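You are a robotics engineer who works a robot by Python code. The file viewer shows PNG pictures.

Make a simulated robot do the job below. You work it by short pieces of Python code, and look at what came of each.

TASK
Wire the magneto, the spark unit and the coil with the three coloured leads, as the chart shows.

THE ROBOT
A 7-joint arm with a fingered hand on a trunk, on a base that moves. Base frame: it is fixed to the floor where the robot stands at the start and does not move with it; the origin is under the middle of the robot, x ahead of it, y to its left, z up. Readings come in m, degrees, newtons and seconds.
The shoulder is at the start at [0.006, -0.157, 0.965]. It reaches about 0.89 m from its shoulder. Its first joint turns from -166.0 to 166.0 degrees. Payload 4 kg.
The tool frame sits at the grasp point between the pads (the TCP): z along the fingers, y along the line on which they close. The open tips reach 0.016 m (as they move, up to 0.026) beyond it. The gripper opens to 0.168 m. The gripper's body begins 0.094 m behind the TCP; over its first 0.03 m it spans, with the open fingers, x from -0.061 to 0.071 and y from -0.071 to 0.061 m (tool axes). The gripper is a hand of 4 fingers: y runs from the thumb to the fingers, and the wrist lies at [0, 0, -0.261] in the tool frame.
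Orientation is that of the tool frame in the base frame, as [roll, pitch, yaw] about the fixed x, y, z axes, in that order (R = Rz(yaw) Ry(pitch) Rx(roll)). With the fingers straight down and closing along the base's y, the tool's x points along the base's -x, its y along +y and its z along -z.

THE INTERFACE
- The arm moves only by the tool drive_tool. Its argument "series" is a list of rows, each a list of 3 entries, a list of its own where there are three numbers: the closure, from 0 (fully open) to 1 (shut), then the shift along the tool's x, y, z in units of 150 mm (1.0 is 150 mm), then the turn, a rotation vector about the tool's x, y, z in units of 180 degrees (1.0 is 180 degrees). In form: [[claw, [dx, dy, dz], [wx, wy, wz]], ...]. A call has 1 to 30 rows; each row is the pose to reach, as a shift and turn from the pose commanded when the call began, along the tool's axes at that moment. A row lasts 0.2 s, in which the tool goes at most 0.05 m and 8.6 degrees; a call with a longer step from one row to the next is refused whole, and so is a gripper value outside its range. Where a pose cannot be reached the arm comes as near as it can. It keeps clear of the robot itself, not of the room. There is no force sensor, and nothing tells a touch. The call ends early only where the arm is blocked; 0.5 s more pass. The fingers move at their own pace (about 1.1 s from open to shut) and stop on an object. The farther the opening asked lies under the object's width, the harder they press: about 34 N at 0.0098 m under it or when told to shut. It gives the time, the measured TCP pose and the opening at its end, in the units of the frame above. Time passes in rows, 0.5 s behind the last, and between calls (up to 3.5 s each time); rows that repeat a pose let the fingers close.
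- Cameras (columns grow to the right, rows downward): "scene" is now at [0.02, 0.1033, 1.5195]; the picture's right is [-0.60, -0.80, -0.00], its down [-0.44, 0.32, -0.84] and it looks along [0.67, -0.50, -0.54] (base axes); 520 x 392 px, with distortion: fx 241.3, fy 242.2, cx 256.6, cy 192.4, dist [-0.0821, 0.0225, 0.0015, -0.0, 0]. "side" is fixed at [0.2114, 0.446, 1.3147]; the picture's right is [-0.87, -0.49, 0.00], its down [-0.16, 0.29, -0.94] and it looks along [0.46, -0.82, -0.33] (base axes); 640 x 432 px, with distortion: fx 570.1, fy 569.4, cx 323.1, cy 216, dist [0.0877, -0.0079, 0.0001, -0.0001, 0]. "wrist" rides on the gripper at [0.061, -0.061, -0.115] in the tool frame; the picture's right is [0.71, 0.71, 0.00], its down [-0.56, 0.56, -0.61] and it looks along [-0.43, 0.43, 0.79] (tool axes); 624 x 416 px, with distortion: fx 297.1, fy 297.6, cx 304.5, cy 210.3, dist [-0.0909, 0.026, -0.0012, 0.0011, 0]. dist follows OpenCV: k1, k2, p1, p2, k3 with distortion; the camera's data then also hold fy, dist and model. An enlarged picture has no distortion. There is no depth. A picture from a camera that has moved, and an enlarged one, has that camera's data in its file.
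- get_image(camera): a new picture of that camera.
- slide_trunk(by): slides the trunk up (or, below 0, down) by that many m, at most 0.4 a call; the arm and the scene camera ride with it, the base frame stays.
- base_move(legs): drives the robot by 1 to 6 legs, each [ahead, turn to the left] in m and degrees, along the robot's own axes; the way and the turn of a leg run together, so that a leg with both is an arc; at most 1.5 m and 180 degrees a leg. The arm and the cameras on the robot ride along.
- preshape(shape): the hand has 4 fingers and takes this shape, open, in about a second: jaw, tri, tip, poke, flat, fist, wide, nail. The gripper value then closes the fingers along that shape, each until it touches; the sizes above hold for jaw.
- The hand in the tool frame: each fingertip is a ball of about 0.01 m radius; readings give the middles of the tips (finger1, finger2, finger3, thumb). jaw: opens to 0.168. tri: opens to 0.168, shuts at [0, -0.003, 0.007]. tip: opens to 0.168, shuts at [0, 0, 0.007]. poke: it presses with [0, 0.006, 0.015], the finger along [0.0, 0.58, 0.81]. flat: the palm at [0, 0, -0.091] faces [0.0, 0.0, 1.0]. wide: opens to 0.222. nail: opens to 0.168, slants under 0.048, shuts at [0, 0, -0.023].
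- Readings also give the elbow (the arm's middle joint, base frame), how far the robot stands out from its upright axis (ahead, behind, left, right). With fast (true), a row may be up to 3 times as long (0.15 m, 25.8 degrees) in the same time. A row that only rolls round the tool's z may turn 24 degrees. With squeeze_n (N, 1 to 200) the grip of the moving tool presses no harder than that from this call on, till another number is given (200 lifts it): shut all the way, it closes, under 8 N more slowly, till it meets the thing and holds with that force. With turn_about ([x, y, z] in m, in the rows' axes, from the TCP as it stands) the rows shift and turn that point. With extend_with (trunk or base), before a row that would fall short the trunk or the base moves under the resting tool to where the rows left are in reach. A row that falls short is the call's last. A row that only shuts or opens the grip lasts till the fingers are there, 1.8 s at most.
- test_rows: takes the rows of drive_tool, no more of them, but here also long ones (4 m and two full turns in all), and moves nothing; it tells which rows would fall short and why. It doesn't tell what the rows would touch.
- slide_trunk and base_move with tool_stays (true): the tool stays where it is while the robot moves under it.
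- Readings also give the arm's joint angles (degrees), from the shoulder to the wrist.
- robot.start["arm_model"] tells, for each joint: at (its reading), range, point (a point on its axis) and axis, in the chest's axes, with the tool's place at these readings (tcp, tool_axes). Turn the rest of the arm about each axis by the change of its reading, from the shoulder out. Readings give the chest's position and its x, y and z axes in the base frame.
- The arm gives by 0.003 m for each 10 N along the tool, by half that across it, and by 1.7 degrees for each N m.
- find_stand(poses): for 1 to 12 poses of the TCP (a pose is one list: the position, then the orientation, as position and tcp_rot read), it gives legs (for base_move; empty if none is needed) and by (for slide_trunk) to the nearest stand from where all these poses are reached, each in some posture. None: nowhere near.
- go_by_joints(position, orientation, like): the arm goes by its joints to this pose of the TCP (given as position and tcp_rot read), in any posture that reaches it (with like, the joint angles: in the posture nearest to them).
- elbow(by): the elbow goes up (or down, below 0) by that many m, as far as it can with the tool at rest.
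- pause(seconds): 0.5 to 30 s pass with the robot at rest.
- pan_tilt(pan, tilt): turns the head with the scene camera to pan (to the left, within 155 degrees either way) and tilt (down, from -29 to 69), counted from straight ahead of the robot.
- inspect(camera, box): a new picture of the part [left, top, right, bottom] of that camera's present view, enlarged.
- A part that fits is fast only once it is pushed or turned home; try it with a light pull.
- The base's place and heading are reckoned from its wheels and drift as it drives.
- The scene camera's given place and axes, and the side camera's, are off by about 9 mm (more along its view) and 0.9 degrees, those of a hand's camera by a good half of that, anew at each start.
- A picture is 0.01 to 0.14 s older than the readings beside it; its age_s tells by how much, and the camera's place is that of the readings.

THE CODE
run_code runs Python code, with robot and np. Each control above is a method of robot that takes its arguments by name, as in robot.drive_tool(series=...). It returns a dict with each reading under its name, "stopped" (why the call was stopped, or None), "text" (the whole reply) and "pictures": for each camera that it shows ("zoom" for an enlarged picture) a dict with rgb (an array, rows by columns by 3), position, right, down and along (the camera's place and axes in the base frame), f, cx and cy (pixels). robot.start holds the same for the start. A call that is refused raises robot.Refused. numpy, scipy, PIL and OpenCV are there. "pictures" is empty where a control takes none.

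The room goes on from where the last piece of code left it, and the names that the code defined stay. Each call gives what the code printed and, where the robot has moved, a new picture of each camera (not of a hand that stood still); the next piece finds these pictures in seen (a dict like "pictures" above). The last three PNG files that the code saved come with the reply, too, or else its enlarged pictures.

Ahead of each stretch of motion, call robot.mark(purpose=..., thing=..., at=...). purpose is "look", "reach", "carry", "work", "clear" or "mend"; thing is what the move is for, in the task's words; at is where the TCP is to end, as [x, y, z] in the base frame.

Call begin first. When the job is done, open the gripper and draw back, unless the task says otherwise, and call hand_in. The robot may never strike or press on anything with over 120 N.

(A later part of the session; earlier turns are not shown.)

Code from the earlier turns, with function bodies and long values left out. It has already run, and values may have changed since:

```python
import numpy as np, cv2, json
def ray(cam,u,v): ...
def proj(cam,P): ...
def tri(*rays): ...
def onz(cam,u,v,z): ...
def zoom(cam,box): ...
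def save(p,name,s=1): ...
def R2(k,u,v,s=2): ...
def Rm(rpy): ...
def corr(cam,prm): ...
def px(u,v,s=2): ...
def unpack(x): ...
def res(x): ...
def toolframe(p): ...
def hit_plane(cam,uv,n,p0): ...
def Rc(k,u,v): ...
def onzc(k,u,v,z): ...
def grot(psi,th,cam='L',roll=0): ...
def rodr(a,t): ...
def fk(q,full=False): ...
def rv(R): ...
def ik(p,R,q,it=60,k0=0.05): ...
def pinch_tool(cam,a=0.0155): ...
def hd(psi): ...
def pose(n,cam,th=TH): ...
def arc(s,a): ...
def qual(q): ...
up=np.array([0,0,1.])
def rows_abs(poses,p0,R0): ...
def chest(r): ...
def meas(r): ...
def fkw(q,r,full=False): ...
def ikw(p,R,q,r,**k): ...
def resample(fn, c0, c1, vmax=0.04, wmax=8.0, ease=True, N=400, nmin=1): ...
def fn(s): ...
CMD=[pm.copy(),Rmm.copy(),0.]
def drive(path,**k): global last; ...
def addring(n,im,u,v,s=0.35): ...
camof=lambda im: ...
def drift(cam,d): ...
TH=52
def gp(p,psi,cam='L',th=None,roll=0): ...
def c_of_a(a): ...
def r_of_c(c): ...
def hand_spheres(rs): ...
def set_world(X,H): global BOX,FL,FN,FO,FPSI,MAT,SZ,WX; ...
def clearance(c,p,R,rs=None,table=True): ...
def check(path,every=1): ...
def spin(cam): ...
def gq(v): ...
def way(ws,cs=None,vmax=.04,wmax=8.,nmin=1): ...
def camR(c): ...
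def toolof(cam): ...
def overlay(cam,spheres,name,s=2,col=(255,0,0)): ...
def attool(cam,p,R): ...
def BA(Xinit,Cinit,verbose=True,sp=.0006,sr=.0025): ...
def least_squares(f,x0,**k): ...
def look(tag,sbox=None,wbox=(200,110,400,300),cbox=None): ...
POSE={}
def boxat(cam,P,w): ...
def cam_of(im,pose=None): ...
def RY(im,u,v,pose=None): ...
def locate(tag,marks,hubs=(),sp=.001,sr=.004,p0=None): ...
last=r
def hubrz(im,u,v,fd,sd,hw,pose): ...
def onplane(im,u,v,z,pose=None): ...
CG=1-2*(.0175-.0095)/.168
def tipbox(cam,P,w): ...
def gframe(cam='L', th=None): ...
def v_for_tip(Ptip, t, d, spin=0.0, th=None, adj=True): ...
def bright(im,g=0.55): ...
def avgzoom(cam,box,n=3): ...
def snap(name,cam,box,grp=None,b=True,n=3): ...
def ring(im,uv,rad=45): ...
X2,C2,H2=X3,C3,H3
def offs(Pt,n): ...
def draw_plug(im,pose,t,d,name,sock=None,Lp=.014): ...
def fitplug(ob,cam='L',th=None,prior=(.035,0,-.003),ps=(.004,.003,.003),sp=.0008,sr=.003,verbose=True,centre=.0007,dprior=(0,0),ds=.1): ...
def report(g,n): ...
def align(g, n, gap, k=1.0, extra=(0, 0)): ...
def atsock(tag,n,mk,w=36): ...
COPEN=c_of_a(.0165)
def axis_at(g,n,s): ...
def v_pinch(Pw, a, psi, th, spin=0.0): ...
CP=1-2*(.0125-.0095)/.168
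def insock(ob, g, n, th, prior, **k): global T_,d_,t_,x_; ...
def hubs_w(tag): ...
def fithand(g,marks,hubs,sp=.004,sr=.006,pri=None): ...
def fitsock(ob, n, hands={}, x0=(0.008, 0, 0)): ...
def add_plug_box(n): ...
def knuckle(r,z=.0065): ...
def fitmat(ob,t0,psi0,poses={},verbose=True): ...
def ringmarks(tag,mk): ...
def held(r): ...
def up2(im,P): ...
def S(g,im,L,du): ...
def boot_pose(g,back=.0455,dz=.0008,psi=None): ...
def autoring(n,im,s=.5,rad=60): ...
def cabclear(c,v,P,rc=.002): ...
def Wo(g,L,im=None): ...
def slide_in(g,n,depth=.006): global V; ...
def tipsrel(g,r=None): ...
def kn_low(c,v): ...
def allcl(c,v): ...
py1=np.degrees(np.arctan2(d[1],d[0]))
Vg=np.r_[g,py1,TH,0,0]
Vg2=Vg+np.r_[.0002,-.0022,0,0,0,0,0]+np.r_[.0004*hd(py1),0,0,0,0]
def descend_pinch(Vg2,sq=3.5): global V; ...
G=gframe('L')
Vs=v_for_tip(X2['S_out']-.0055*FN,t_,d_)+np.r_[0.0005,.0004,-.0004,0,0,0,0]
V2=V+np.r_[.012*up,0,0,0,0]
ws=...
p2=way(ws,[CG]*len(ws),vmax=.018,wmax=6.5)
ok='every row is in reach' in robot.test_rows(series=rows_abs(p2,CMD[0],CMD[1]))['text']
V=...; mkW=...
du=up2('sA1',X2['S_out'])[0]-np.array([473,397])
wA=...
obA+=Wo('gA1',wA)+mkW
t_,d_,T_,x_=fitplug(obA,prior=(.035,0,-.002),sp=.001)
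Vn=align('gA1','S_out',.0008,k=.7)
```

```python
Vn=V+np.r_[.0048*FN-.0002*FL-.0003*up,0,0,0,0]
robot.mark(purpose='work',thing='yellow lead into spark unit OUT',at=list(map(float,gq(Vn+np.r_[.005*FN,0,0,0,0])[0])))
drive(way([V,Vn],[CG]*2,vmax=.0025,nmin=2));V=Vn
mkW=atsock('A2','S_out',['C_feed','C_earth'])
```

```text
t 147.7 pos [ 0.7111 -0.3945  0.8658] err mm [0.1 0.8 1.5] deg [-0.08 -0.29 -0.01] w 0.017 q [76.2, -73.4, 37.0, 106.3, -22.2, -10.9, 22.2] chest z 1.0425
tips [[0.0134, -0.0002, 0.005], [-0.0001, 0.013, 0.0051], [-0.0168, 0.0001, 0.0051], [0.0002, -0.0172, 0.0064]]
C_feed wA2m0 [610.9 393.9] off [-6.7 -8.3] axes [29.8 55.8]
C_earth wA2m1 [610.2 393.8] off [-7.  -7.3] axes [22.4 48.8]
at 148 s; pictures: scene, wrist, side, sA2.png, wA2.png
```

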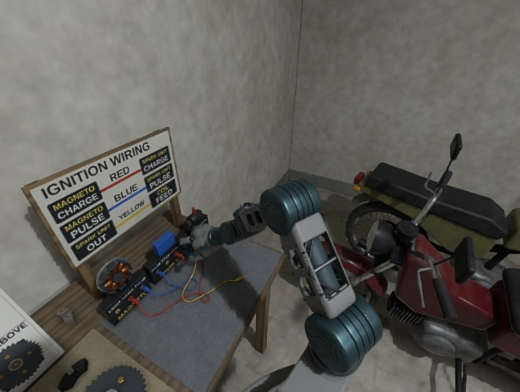

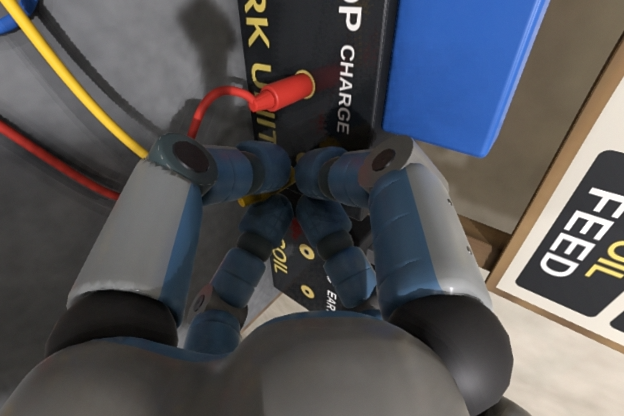

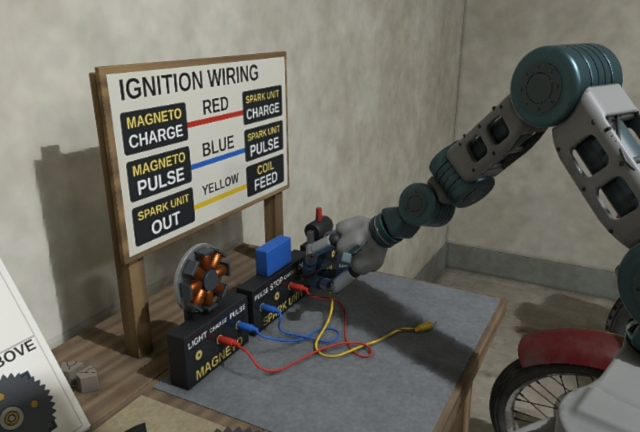

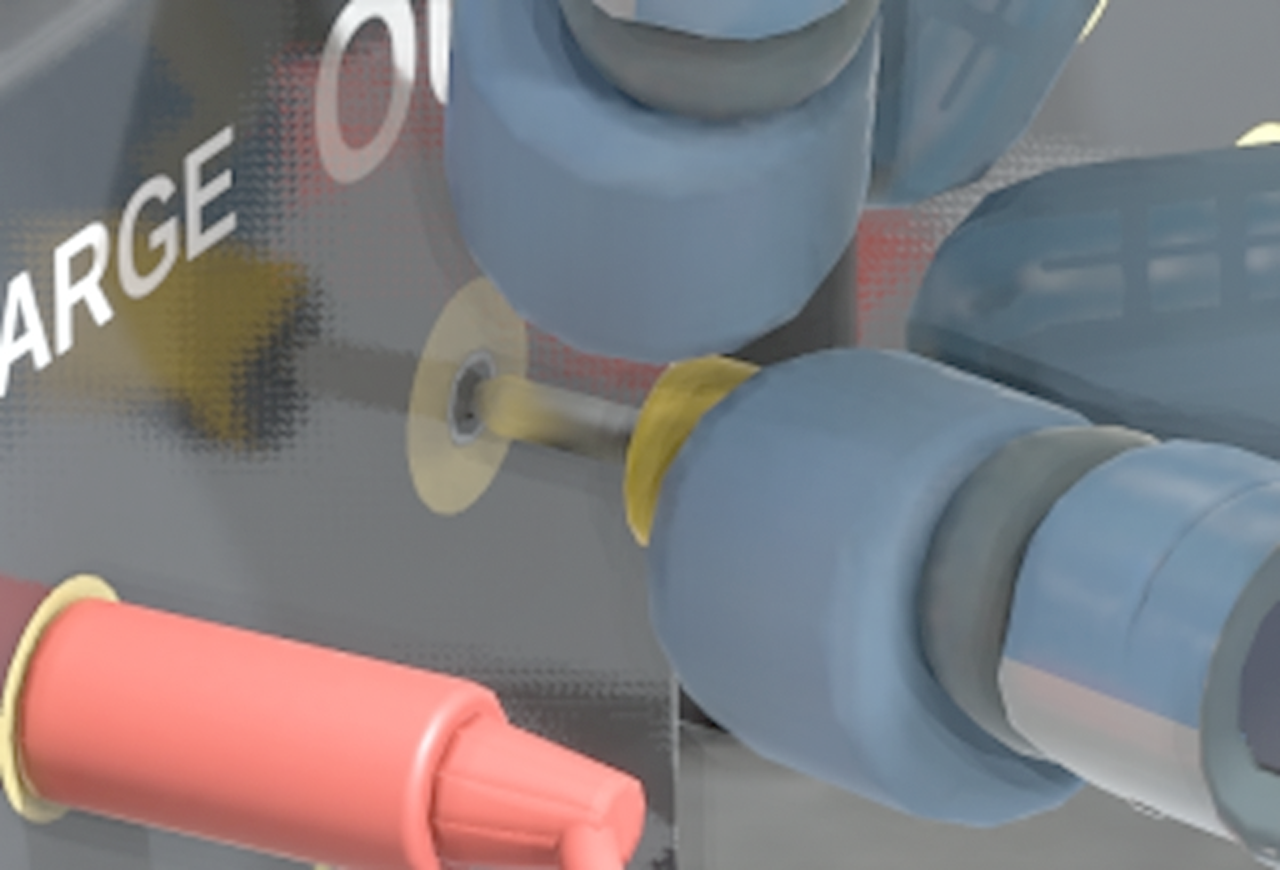

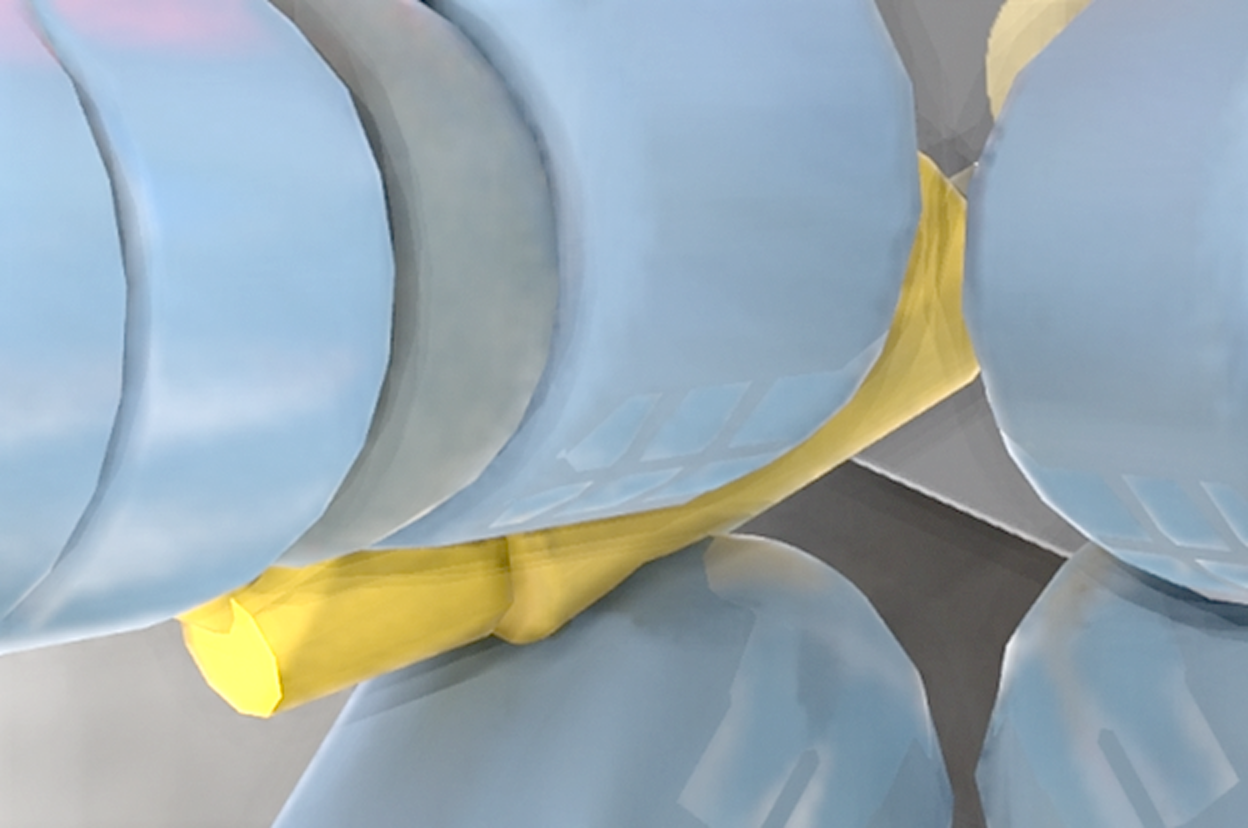

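```python
obA2=S('gA2','sA2',[('tip',478,400,.3),('pin',620,464,.15),('pin',520,376,.15),('pin',638,407,.15),('frim',624,484,.2),('frim',665,369,.2),('frim',635,534,.2),('edge',722,356,.2),('edge',760,365,.2)],du)
obA2+=Wo('gA2',wA)+mkW
t_,d_,T_,x_=fitplug(obA+obA2,prior=(.035,0,-.002),sp=.001)
report('gA1','S_out');report('gA2','S_out')
slide_in('gA2','S_out',.0052)
mkW=atsock('A3','S_out',['C_feed','C_earth'])
```

```text
tip fwd/left/up mm [35.14  0.62 -1.28] +- [0.33 0.3  0.3 ] yaw,pitch [-0.4  1.4] +- [0.5 0.5]
gA1 dev [-0.9  -0.11  1.46] [-0.17 -0.04  0.19]
gA2 dev [ 0.26 -0.67  0.91] [-0.13 -0.01 -0.1 ]
res [-0.8 -1.2 -1.1 -0.8 -0.6 -0.6 -0.  -0.4 -0.4 -0.4 -0.1 -0.9  0.8  0.5  0.3  0.4 -0.4 -0.4 -0.8  0.2 -1.5 -1.7 -0.8  0.5 -0.1 -0.2 -0.8 -0.6 -0.2 -0.1  0.5
  0.3  0.1 -0.3  0.  -0.9  0.8  0.5  0.3  0.4 -0.4 -0.4 -0.8  0.2 -1.5  0.7  0.  -0.1 -0.4]
tip from S_out fwd/left/up [-5.75  0.16  0.6 ] dir left/up deg [-1.3  1.1]
tip from S_out fwd/left/up [ 0.18 -0.76 -0.27] dir left/up deg [-1.6  1.1]
5 ((np.float64(3.2), 'spark', 'tip0'), (np.float64(38.3), 'tip2'))
t 149.1 pos [ 0.7147 -0.3923  0.8653] err mm [-1.3  2.1  0.7] deg [-0.08 -0.29 -0.01] w 0.0163 q [75.5, -73.2, 37.4, 105.7, -21.9, -10.8, 22.6] chest z 1.0425
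tips [[0.0134, -0.0002, 0.005], [-0.0001, 0.013, 0.0051], [-0.0138, -0.0002, 0.005], [-0.0001, -0.0142, 0.0048]]
C_feed wA3m0 [623. 405.] off [-1.  -2.7] axes [29.  56.3]
C_earth wA3m1 [620.2 403.8] off [-2.2 -2.2] axes [21.8 49.2]
at 149 s; pictures: scene, wrist, side, sA3.png, wA3.png
```

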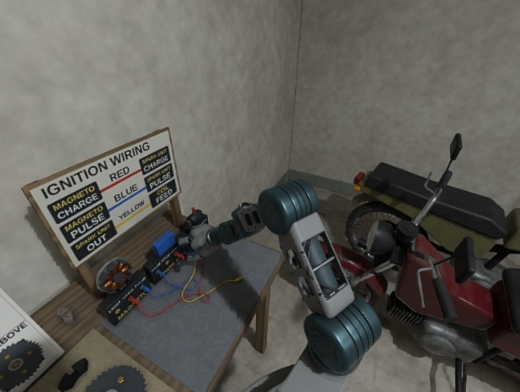

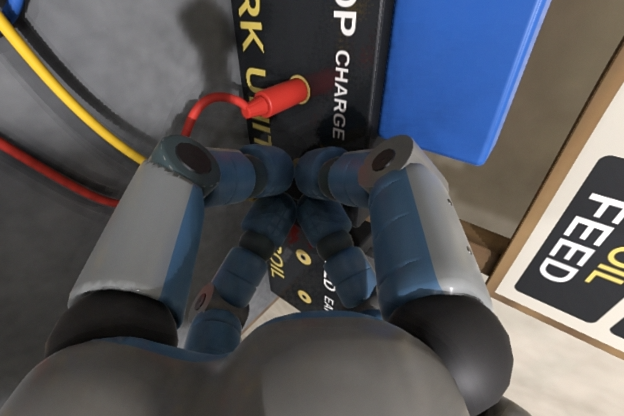

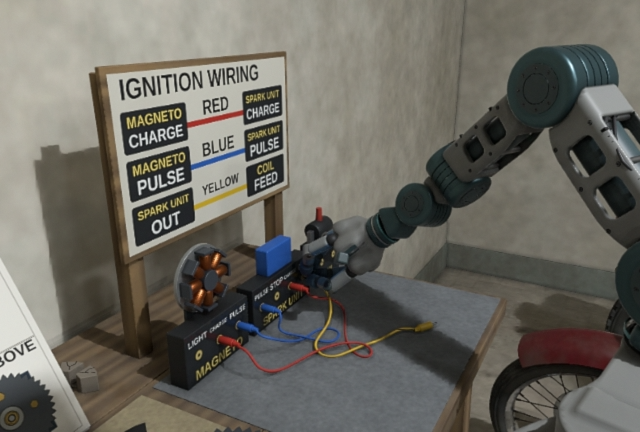

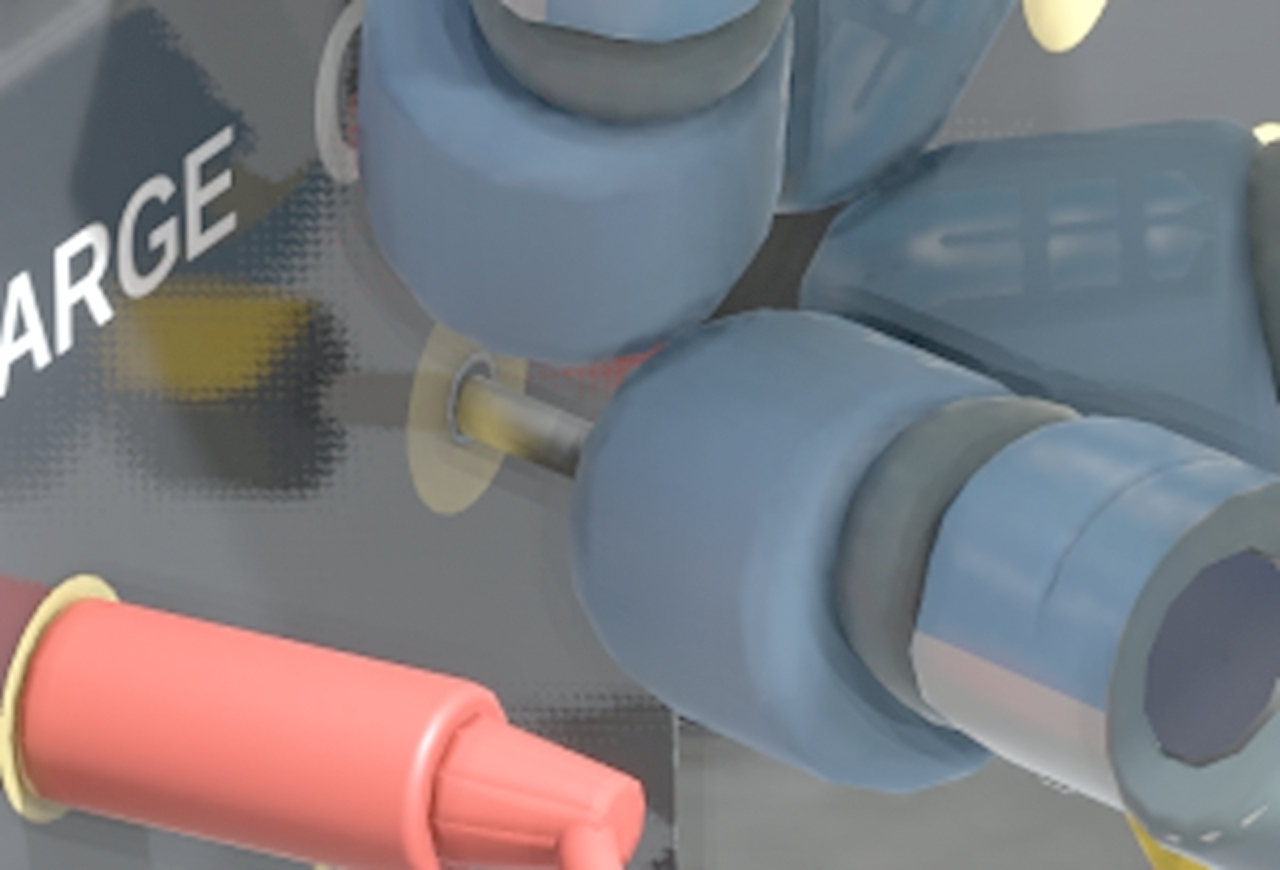

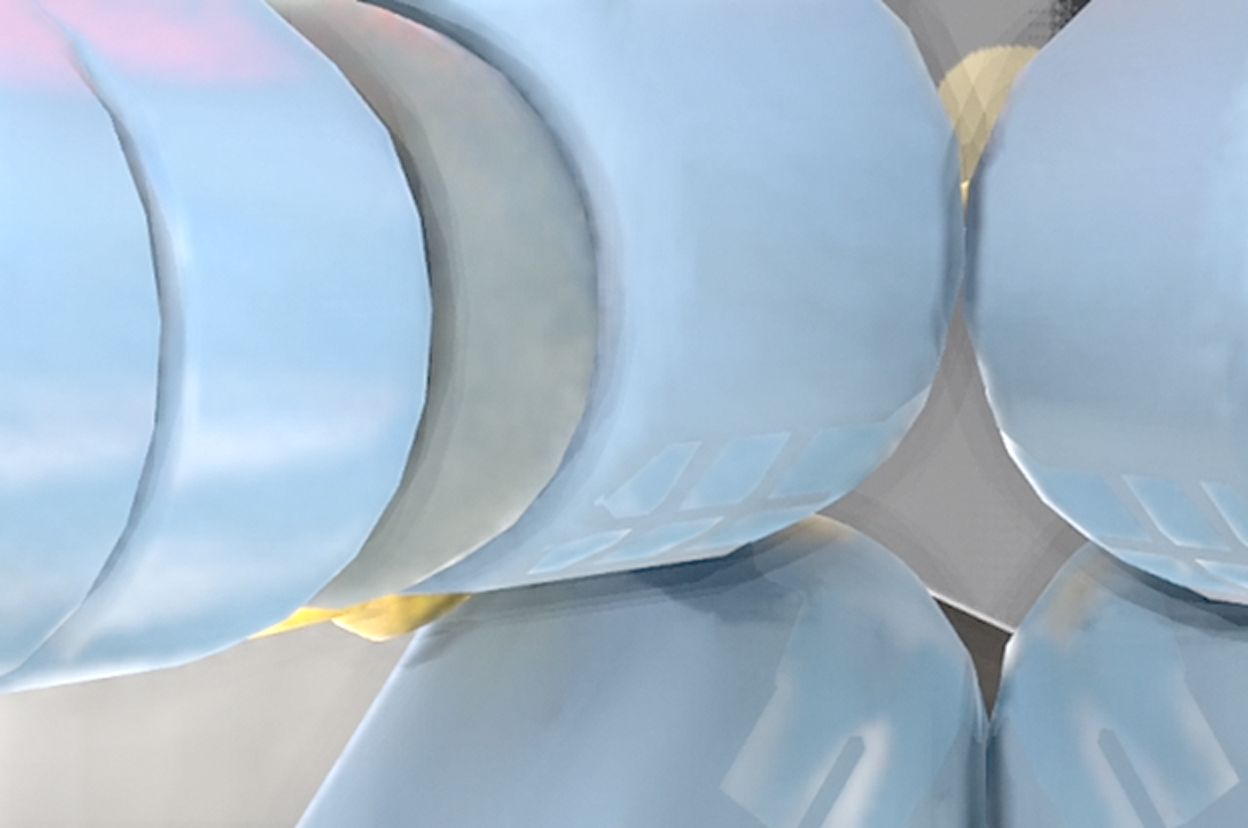

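```python
V0=V+np.r_[-.0006*FN+.0012*up,0,0,0,0]
Vn=np.r_[X2['S_out']-.0428*FN,1.2,57,0,0];Vn[2]=.8462
path=[(COPEN,)+gq(V0)]*2+way([V0,V0+np.r_[-.007*FN,0,1.5,0,0],Vn],[COPEN]*3,vmax=.006,wmax=4)
robot.mark(purpose='reach',thing='boot of the yellow plug in spark unit OUT',at=list(map(float,gq(Vn+np.r_[-.008*up,0,5,0,0])[0])))
drive(path);V=Vn
mkW=atsock('A4','S_out',['C_feed','C_earth'],w=44)
```

```text
t 150.8 pos [ 0.7017 -0.3959  0.8633] err mm [-0.2 -0.4  0.3] deg [-0.01  0.13  0.05] w 0.0294 q [81.7, -76.2, 40.4, 106.3, -27.7, -17.1, 17.4] chest z 1.0417
tips [[0.0231, 0.0007, 0.0064], [-0.0002, 0.0223, 0.0072], [-0.0237, 0.0002, 0.0071], [0.0003, -0.0239, 0.0069]]
C_feed wA4m0 [621.  401.4] off [-1.3 -4.7] axes [31.5 54.3]
C_earth wA4m1 [621.8 398.1] off [-1.2 -5.2] axes [24.8 48. ]
at 151 s; pictures: scene, wrist, side, sA4.png, wA4.png
```

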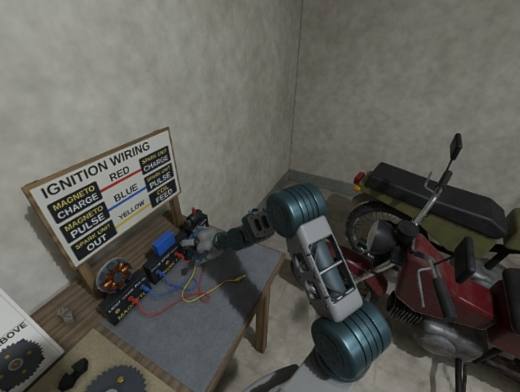

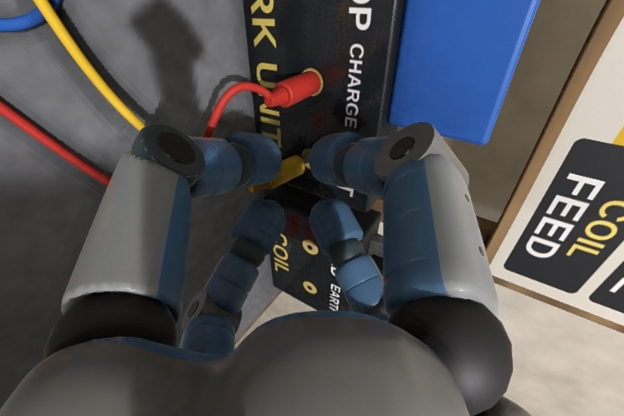

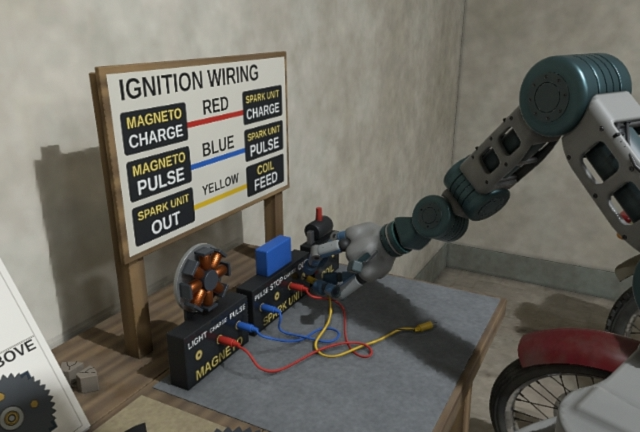

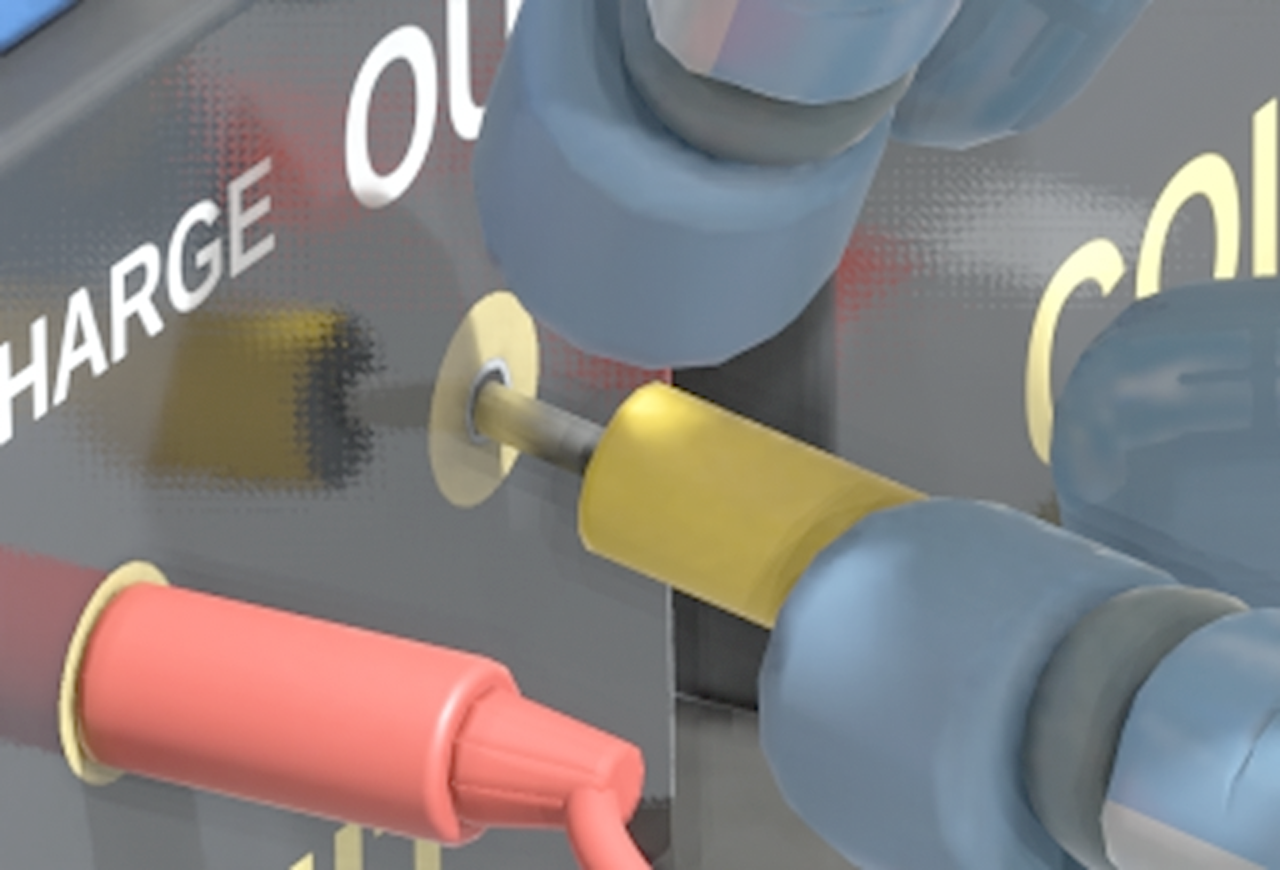

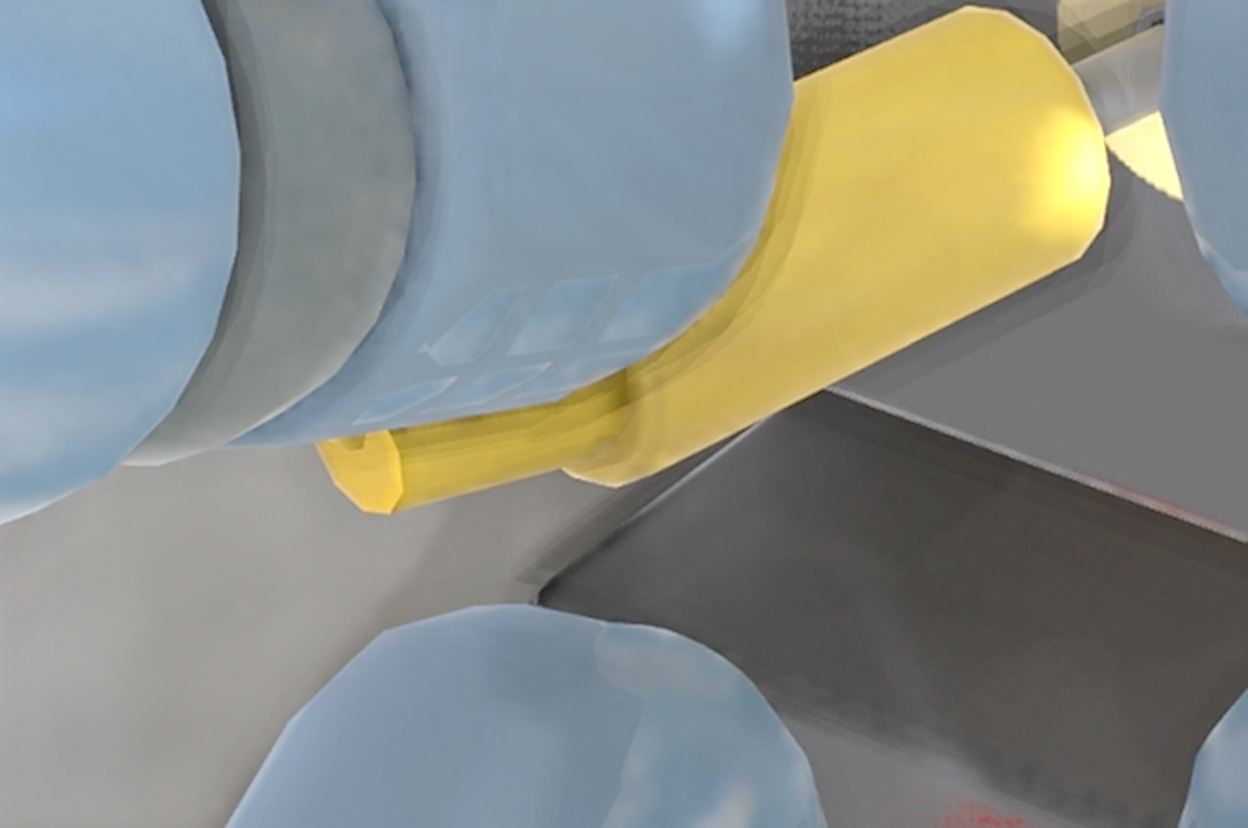

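```python
du5=du*36/44
obA4=S('gA4','sA4',[('pin',520,450,.15),('pin',580,475,.15),('pin',500,381,.15),('pin',602,428,.15),('frim',578,520,.2),('frim',622,402,.2),('edge',592,552,.15),('edge',770,630,.15),('edge',668,384,.15),('edge',925,497,.15)],du5)
obA4+=Wo('gA4',[('edge',1078,259,.12),('edge',630,483,.12),('edge',796,81,.12),('edge',960,9,.12),('frim',1040,35,.2),('frim',1109,180,.2),('pin',1072,65,.15),('pin',1108,135,.15),('back',358,460,.6)])+mkW
t_,d_,T_,x_=fitplug(obA4,prior=(.045,0,0),ps=(.01,.01,.01),sp=.001,centre=.01,ds=.3)
report('gA4','S_out')
p,R=T_['gA4'];eb=offs(R@(t_-.0455*d_)+p,'S_out');print('boot',eb)
Vn=boot_pose('gA4',dz=0);print(V,Vn);tipsrel('gA4')
print(allcl(COPEN,Vn),kn_low(COPEN,Vn))
snap('sA4b','side',boxat('side',np.array([.67,-.37,.83]),90))
```

```text
tip fwd/left/up mm [46.05  0.39 -3.02] +- [0.48 0.39 0.43] yaw,pitch [-1.6  5.4] +- [0.9 0.9]
gA4 dev [-0.22 -0.46  0.57] [ 0.05  0.02 -0.05]
res [-0.  -0.6 -0.  -0.9 -0.4  0.6 -0.1 -0.4  0.1 -0.2 -0.1 -0.6 -0.2 -0.3 -0.2  0.1 -0.3 -0.7 -0.8  0.4 -0.2  0.5  0.2 -0.1]
tip from S_out fwd/left/up [ 3.1  -0.04  0.22] dir left/up deg [-1.6 10.3]
boot [-41.65   1.23  -7.95]
boot [ 0.7004 -0.3943  0.8396] yaw,pitch -0.48509505898879784 10.335313019661646
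[ 0.6993 -0.3955  0.8462  1.2    57.      0.      0.    ] [ 0.6988 -0.3938  0.8353  0.3302 63.      0.      0.    ]
f1 [-24.2  14.6  31.3] from axis 34.5
f2 [-23.6 -17.1  29.7] from axis 34.3
f3 [-45.8 -18.6   6.3] from axis 19.7
th [-46.9  15.4   6.6] from axis 16.7
[(14.9, 'plug_S_charge', 'tip0'), (17.5, 'boot_S_charge', 'tip3'), (19.1, 'spark', 'tip0')] [np.float64(31.7), np.float64(32.0), np.float64(31.7), np.float64(32.0)]
at 151 s; pictures: sA4b.png
```

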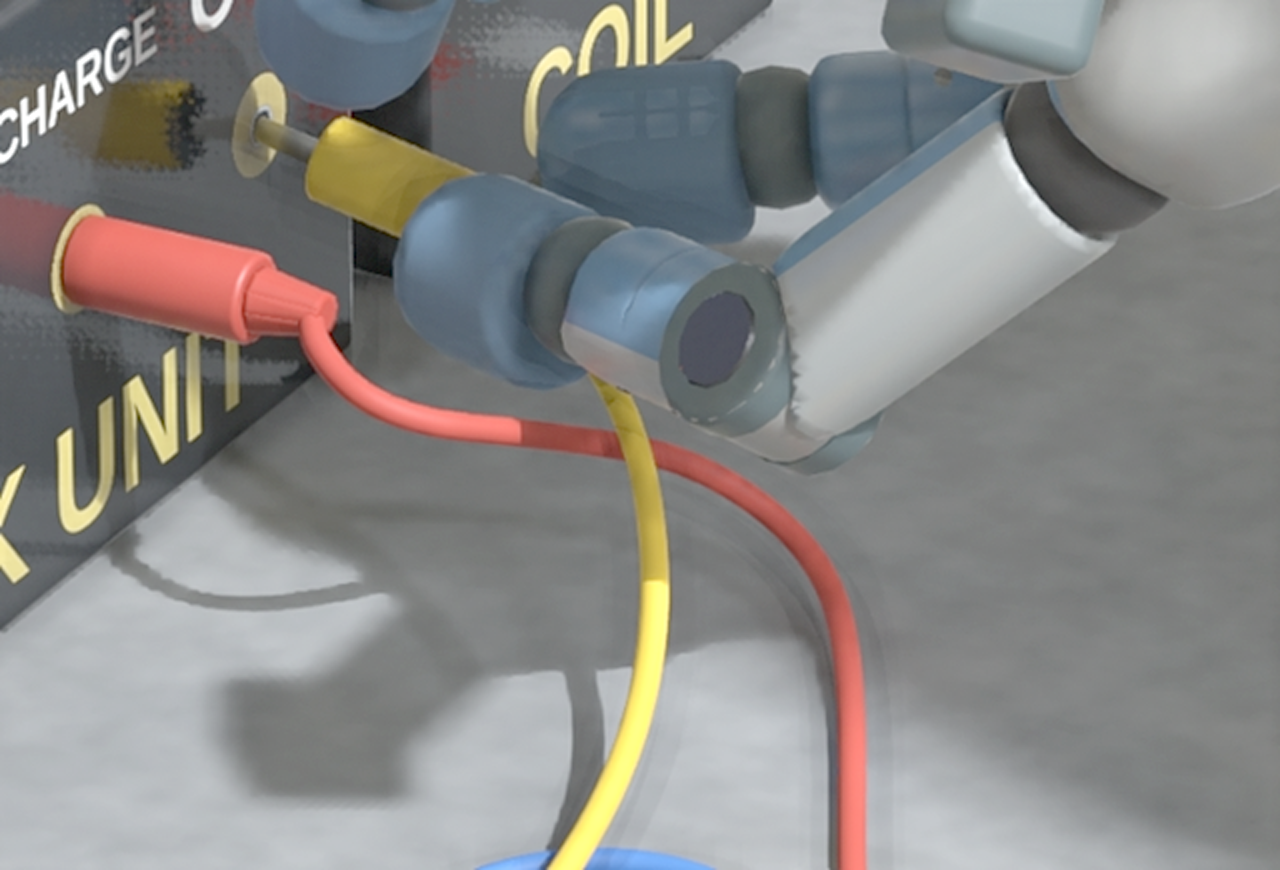

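```python
Vn=boot_pose('gA4',back=.0448,dz=-.0002);Vn[1]+=.0002
path=way([V,Vn],[COPEN]*2,vmax=.0045,wmax=4)
drive(path+[(COPEN,)+gq(Vn)]+[(CP,)+gq(Vn)]*6,squeeze_n=15);V=Vn
mkW=atsock('A5','S_out',['C_feed','C_earth'],w=44)
```

```text
boot [ 0.7011 -0.3943  0.8395] yaw,pitch -0.48509505898879784 10.335313019661646
t 154.1 pos [ 0.6991 -0.3925  0.851 ] err mm [-1.1  1.1 -1.2] deg [-0.01 -0.14 -0.02] w 0.0127 q [84.4, -77.8, 45.9, 107.1, -32.6, -27.9, 12.4] chest z 1.0417
tips [[0.0096, -0.0003, 0.0046], [0.0008, 0.0091, 0.0041], [-0.0159, -0.0005, 0.0054], [0.0001, -0.0128, 0.0062]]
none C_feed wA5m0
C_earth wA5m1 [633.8 395.1] off [ 5.5 -6.8] axes [26.2 47.9]
at 154 s; pictures: scene, wrist, side, sA5.png, wA5.png
```

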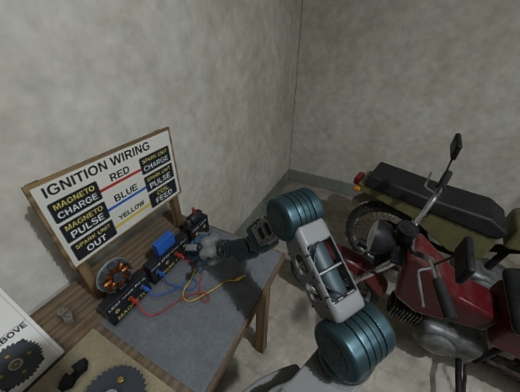

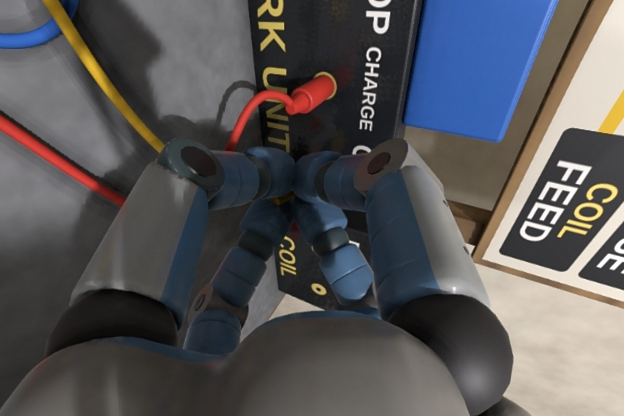

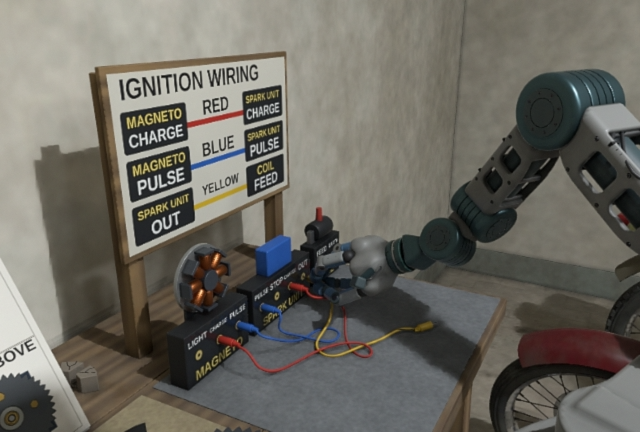

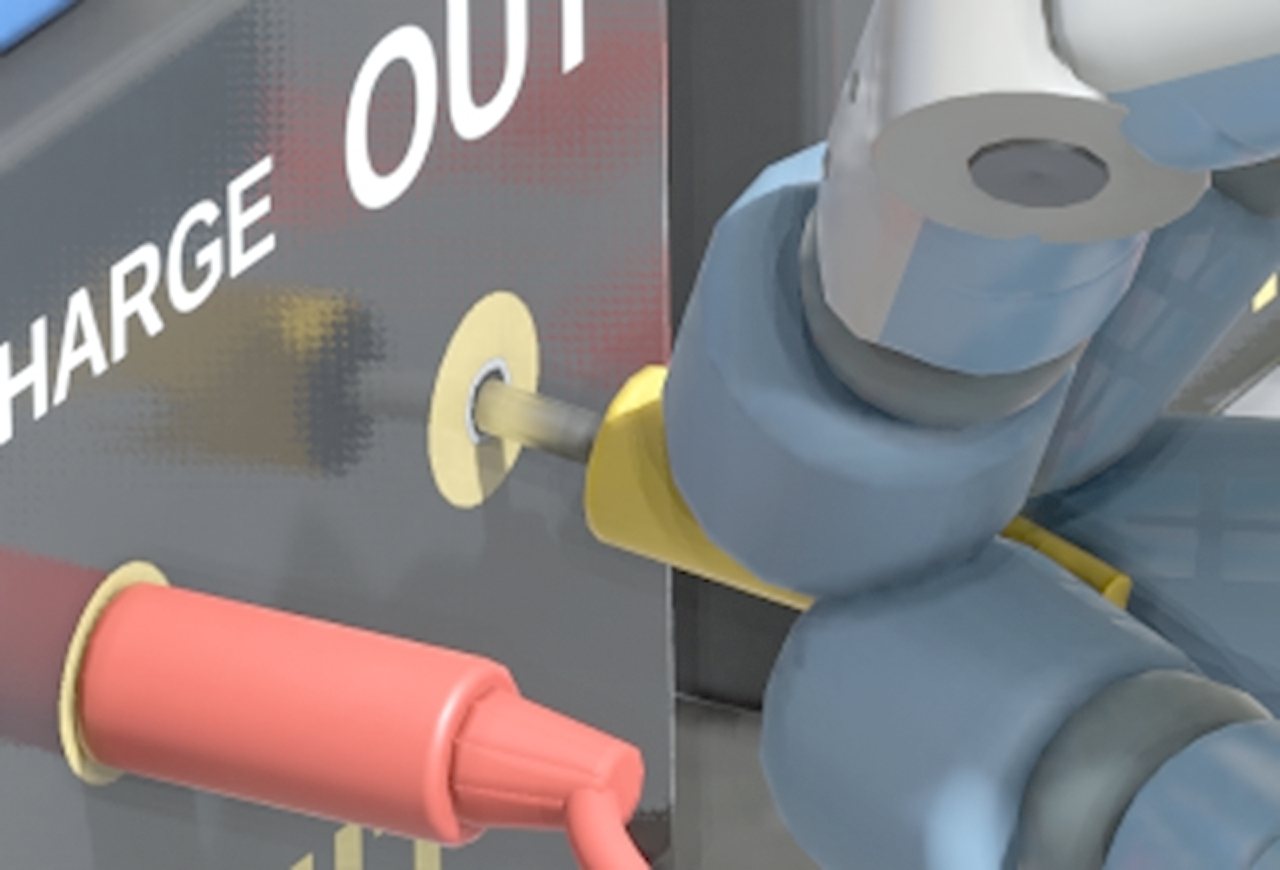

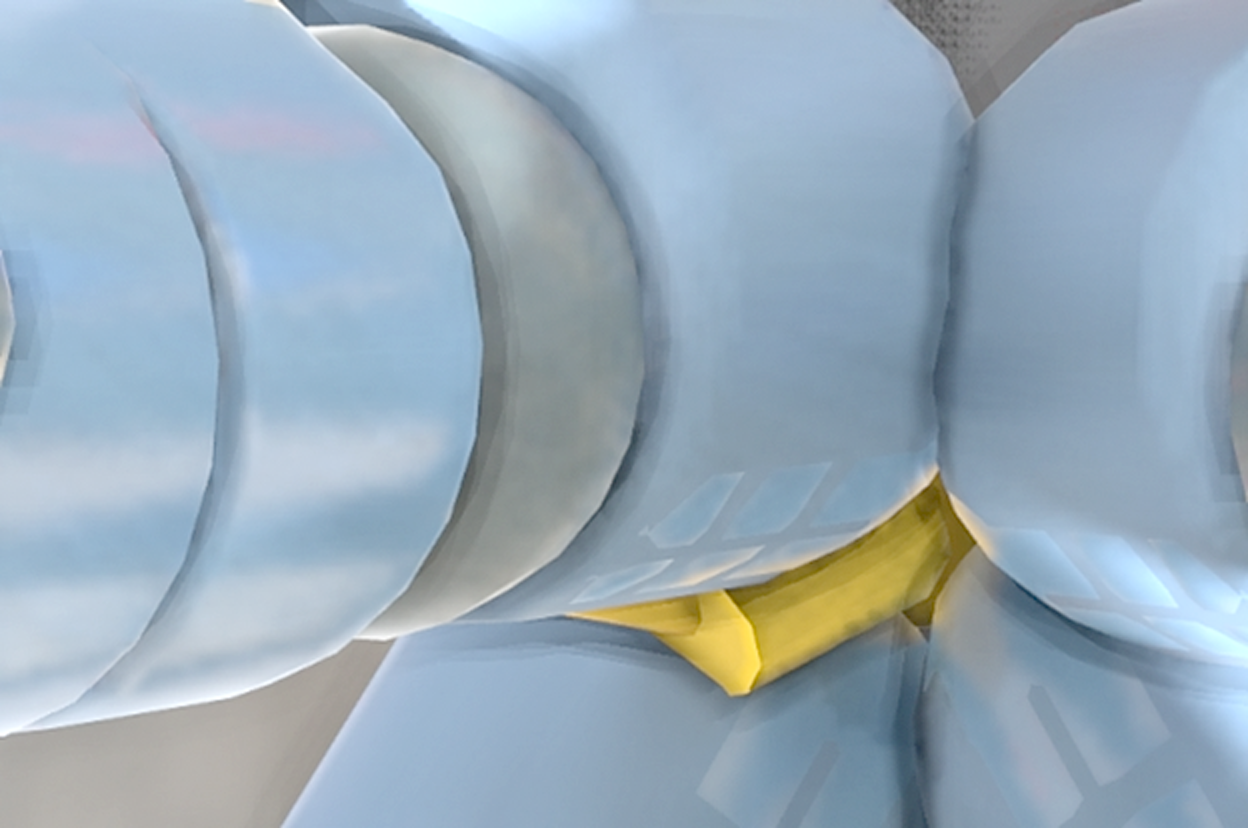

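```python
obA5=S('gA5','sA5',[('pin',510,440,.15),('pin',585,464,.15),('pin',500,380,.15),('pin',602,412,.15),('frim',584,500,.2),('frim',620,390,.2),('edge',602,541,.15),('edge',805,611,.15),('back',1122,598,.8)],du5)
obA5+=Wo('gA5',[('back',712,645,.5)])+mkW+[('gA5','','thru',0,0,.3,'S_out')]
t_,d_,T_,x_=fitplug(obA5,th=63,prior=(.047,0,.009),ps=(.003,.003,.005),sp=.0015,centre=.01,ds=.3)
report('gA5','S_out');p,R=T_['gA5'];eb=offs(R@(t_-.0455*d_)+p,'S_out');print('boot',eb);tipsrel('gA5')
assert abs(eb[1])<2.5 and -6<eb[2]<0
Va=V+np.r_[.0015*FN-eb[1]*.8e-3*FL-eb[2]*.9e-3*up,0,-1.5,0,0];Vn=Va+np.r_[.0155*FN+.0004*FL+.0007*up,0,0,0,0]
path=way([V,Va,Vn],[CP]*3,vmax=.002);print(len(path),clearance(*path[-1]))
robot.mark(purpose='work',thing='yellow plug in spark unit OUT: push home',at=list(map(float,gq(Vn-np.r_[.006*FN,0,0,0,0])[0])))
drive(path);V=Vn
snap('sA6','side',boxat('side',X2['S_out']-.012*FN,44))
snap('sA6b','side',boxat('side',np.array([.58,-.33,.81]),170),b=False)
```

```text
tip fwd/left/up mm [47.14 -0.88 12.93] +- [0.81 1.01 0.57] yaw,pitch [1.5 6.3] +- [1.5 1. ]
gA5 dev [-1.29 -0.19 -0.42] [-0.04 -0.02 -0.03]
res [-0.1 -0.7 -0.5  0.5  0.1 -0.1  0.6  0.9 -1.   1.3 -0.   0.6  0.1 -0.1 -0.6 -0.4]
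tip from S_out fwd/left/up [3.2  0.15 0.19] dir left/up deg [0.7 6.3]
boot [-42.02  -0.4   -4.84]
f1 [-37.9   8.9  12.1] from axis 15.0
f2 [-38.5  -3.9  12.8] from axis 13.3
f3 [-47.7  -8.8  -3.5] from axis 9.4
th [-45.1  11.2  -1.8] from axis 11.3
12 ((np.float64(4.4), 'spark', 'tip0'), (np.float64(29.4), 'kn2'))
t 156.7 pos [ 0.7113 -0.3921  0.8554] err mm [-6.4  0.5 -1.8] deg [ 0.28  0.63 -0.17] w 0.0113 q [81.4, -76.3, 44.1, 106.1, -29.3, -24.1, 16.3] chest z 1.0416
tips [[0.0096, -0.0003, 0.0046], [0.0008, 0.0091, 0.0041], [-0.015, -0.0005, 0.0057], [0.0001, -0.0128, 0.0062]]
at 157 s; pictures: scene, wrist, side, sA6.png, sA6b.png
```

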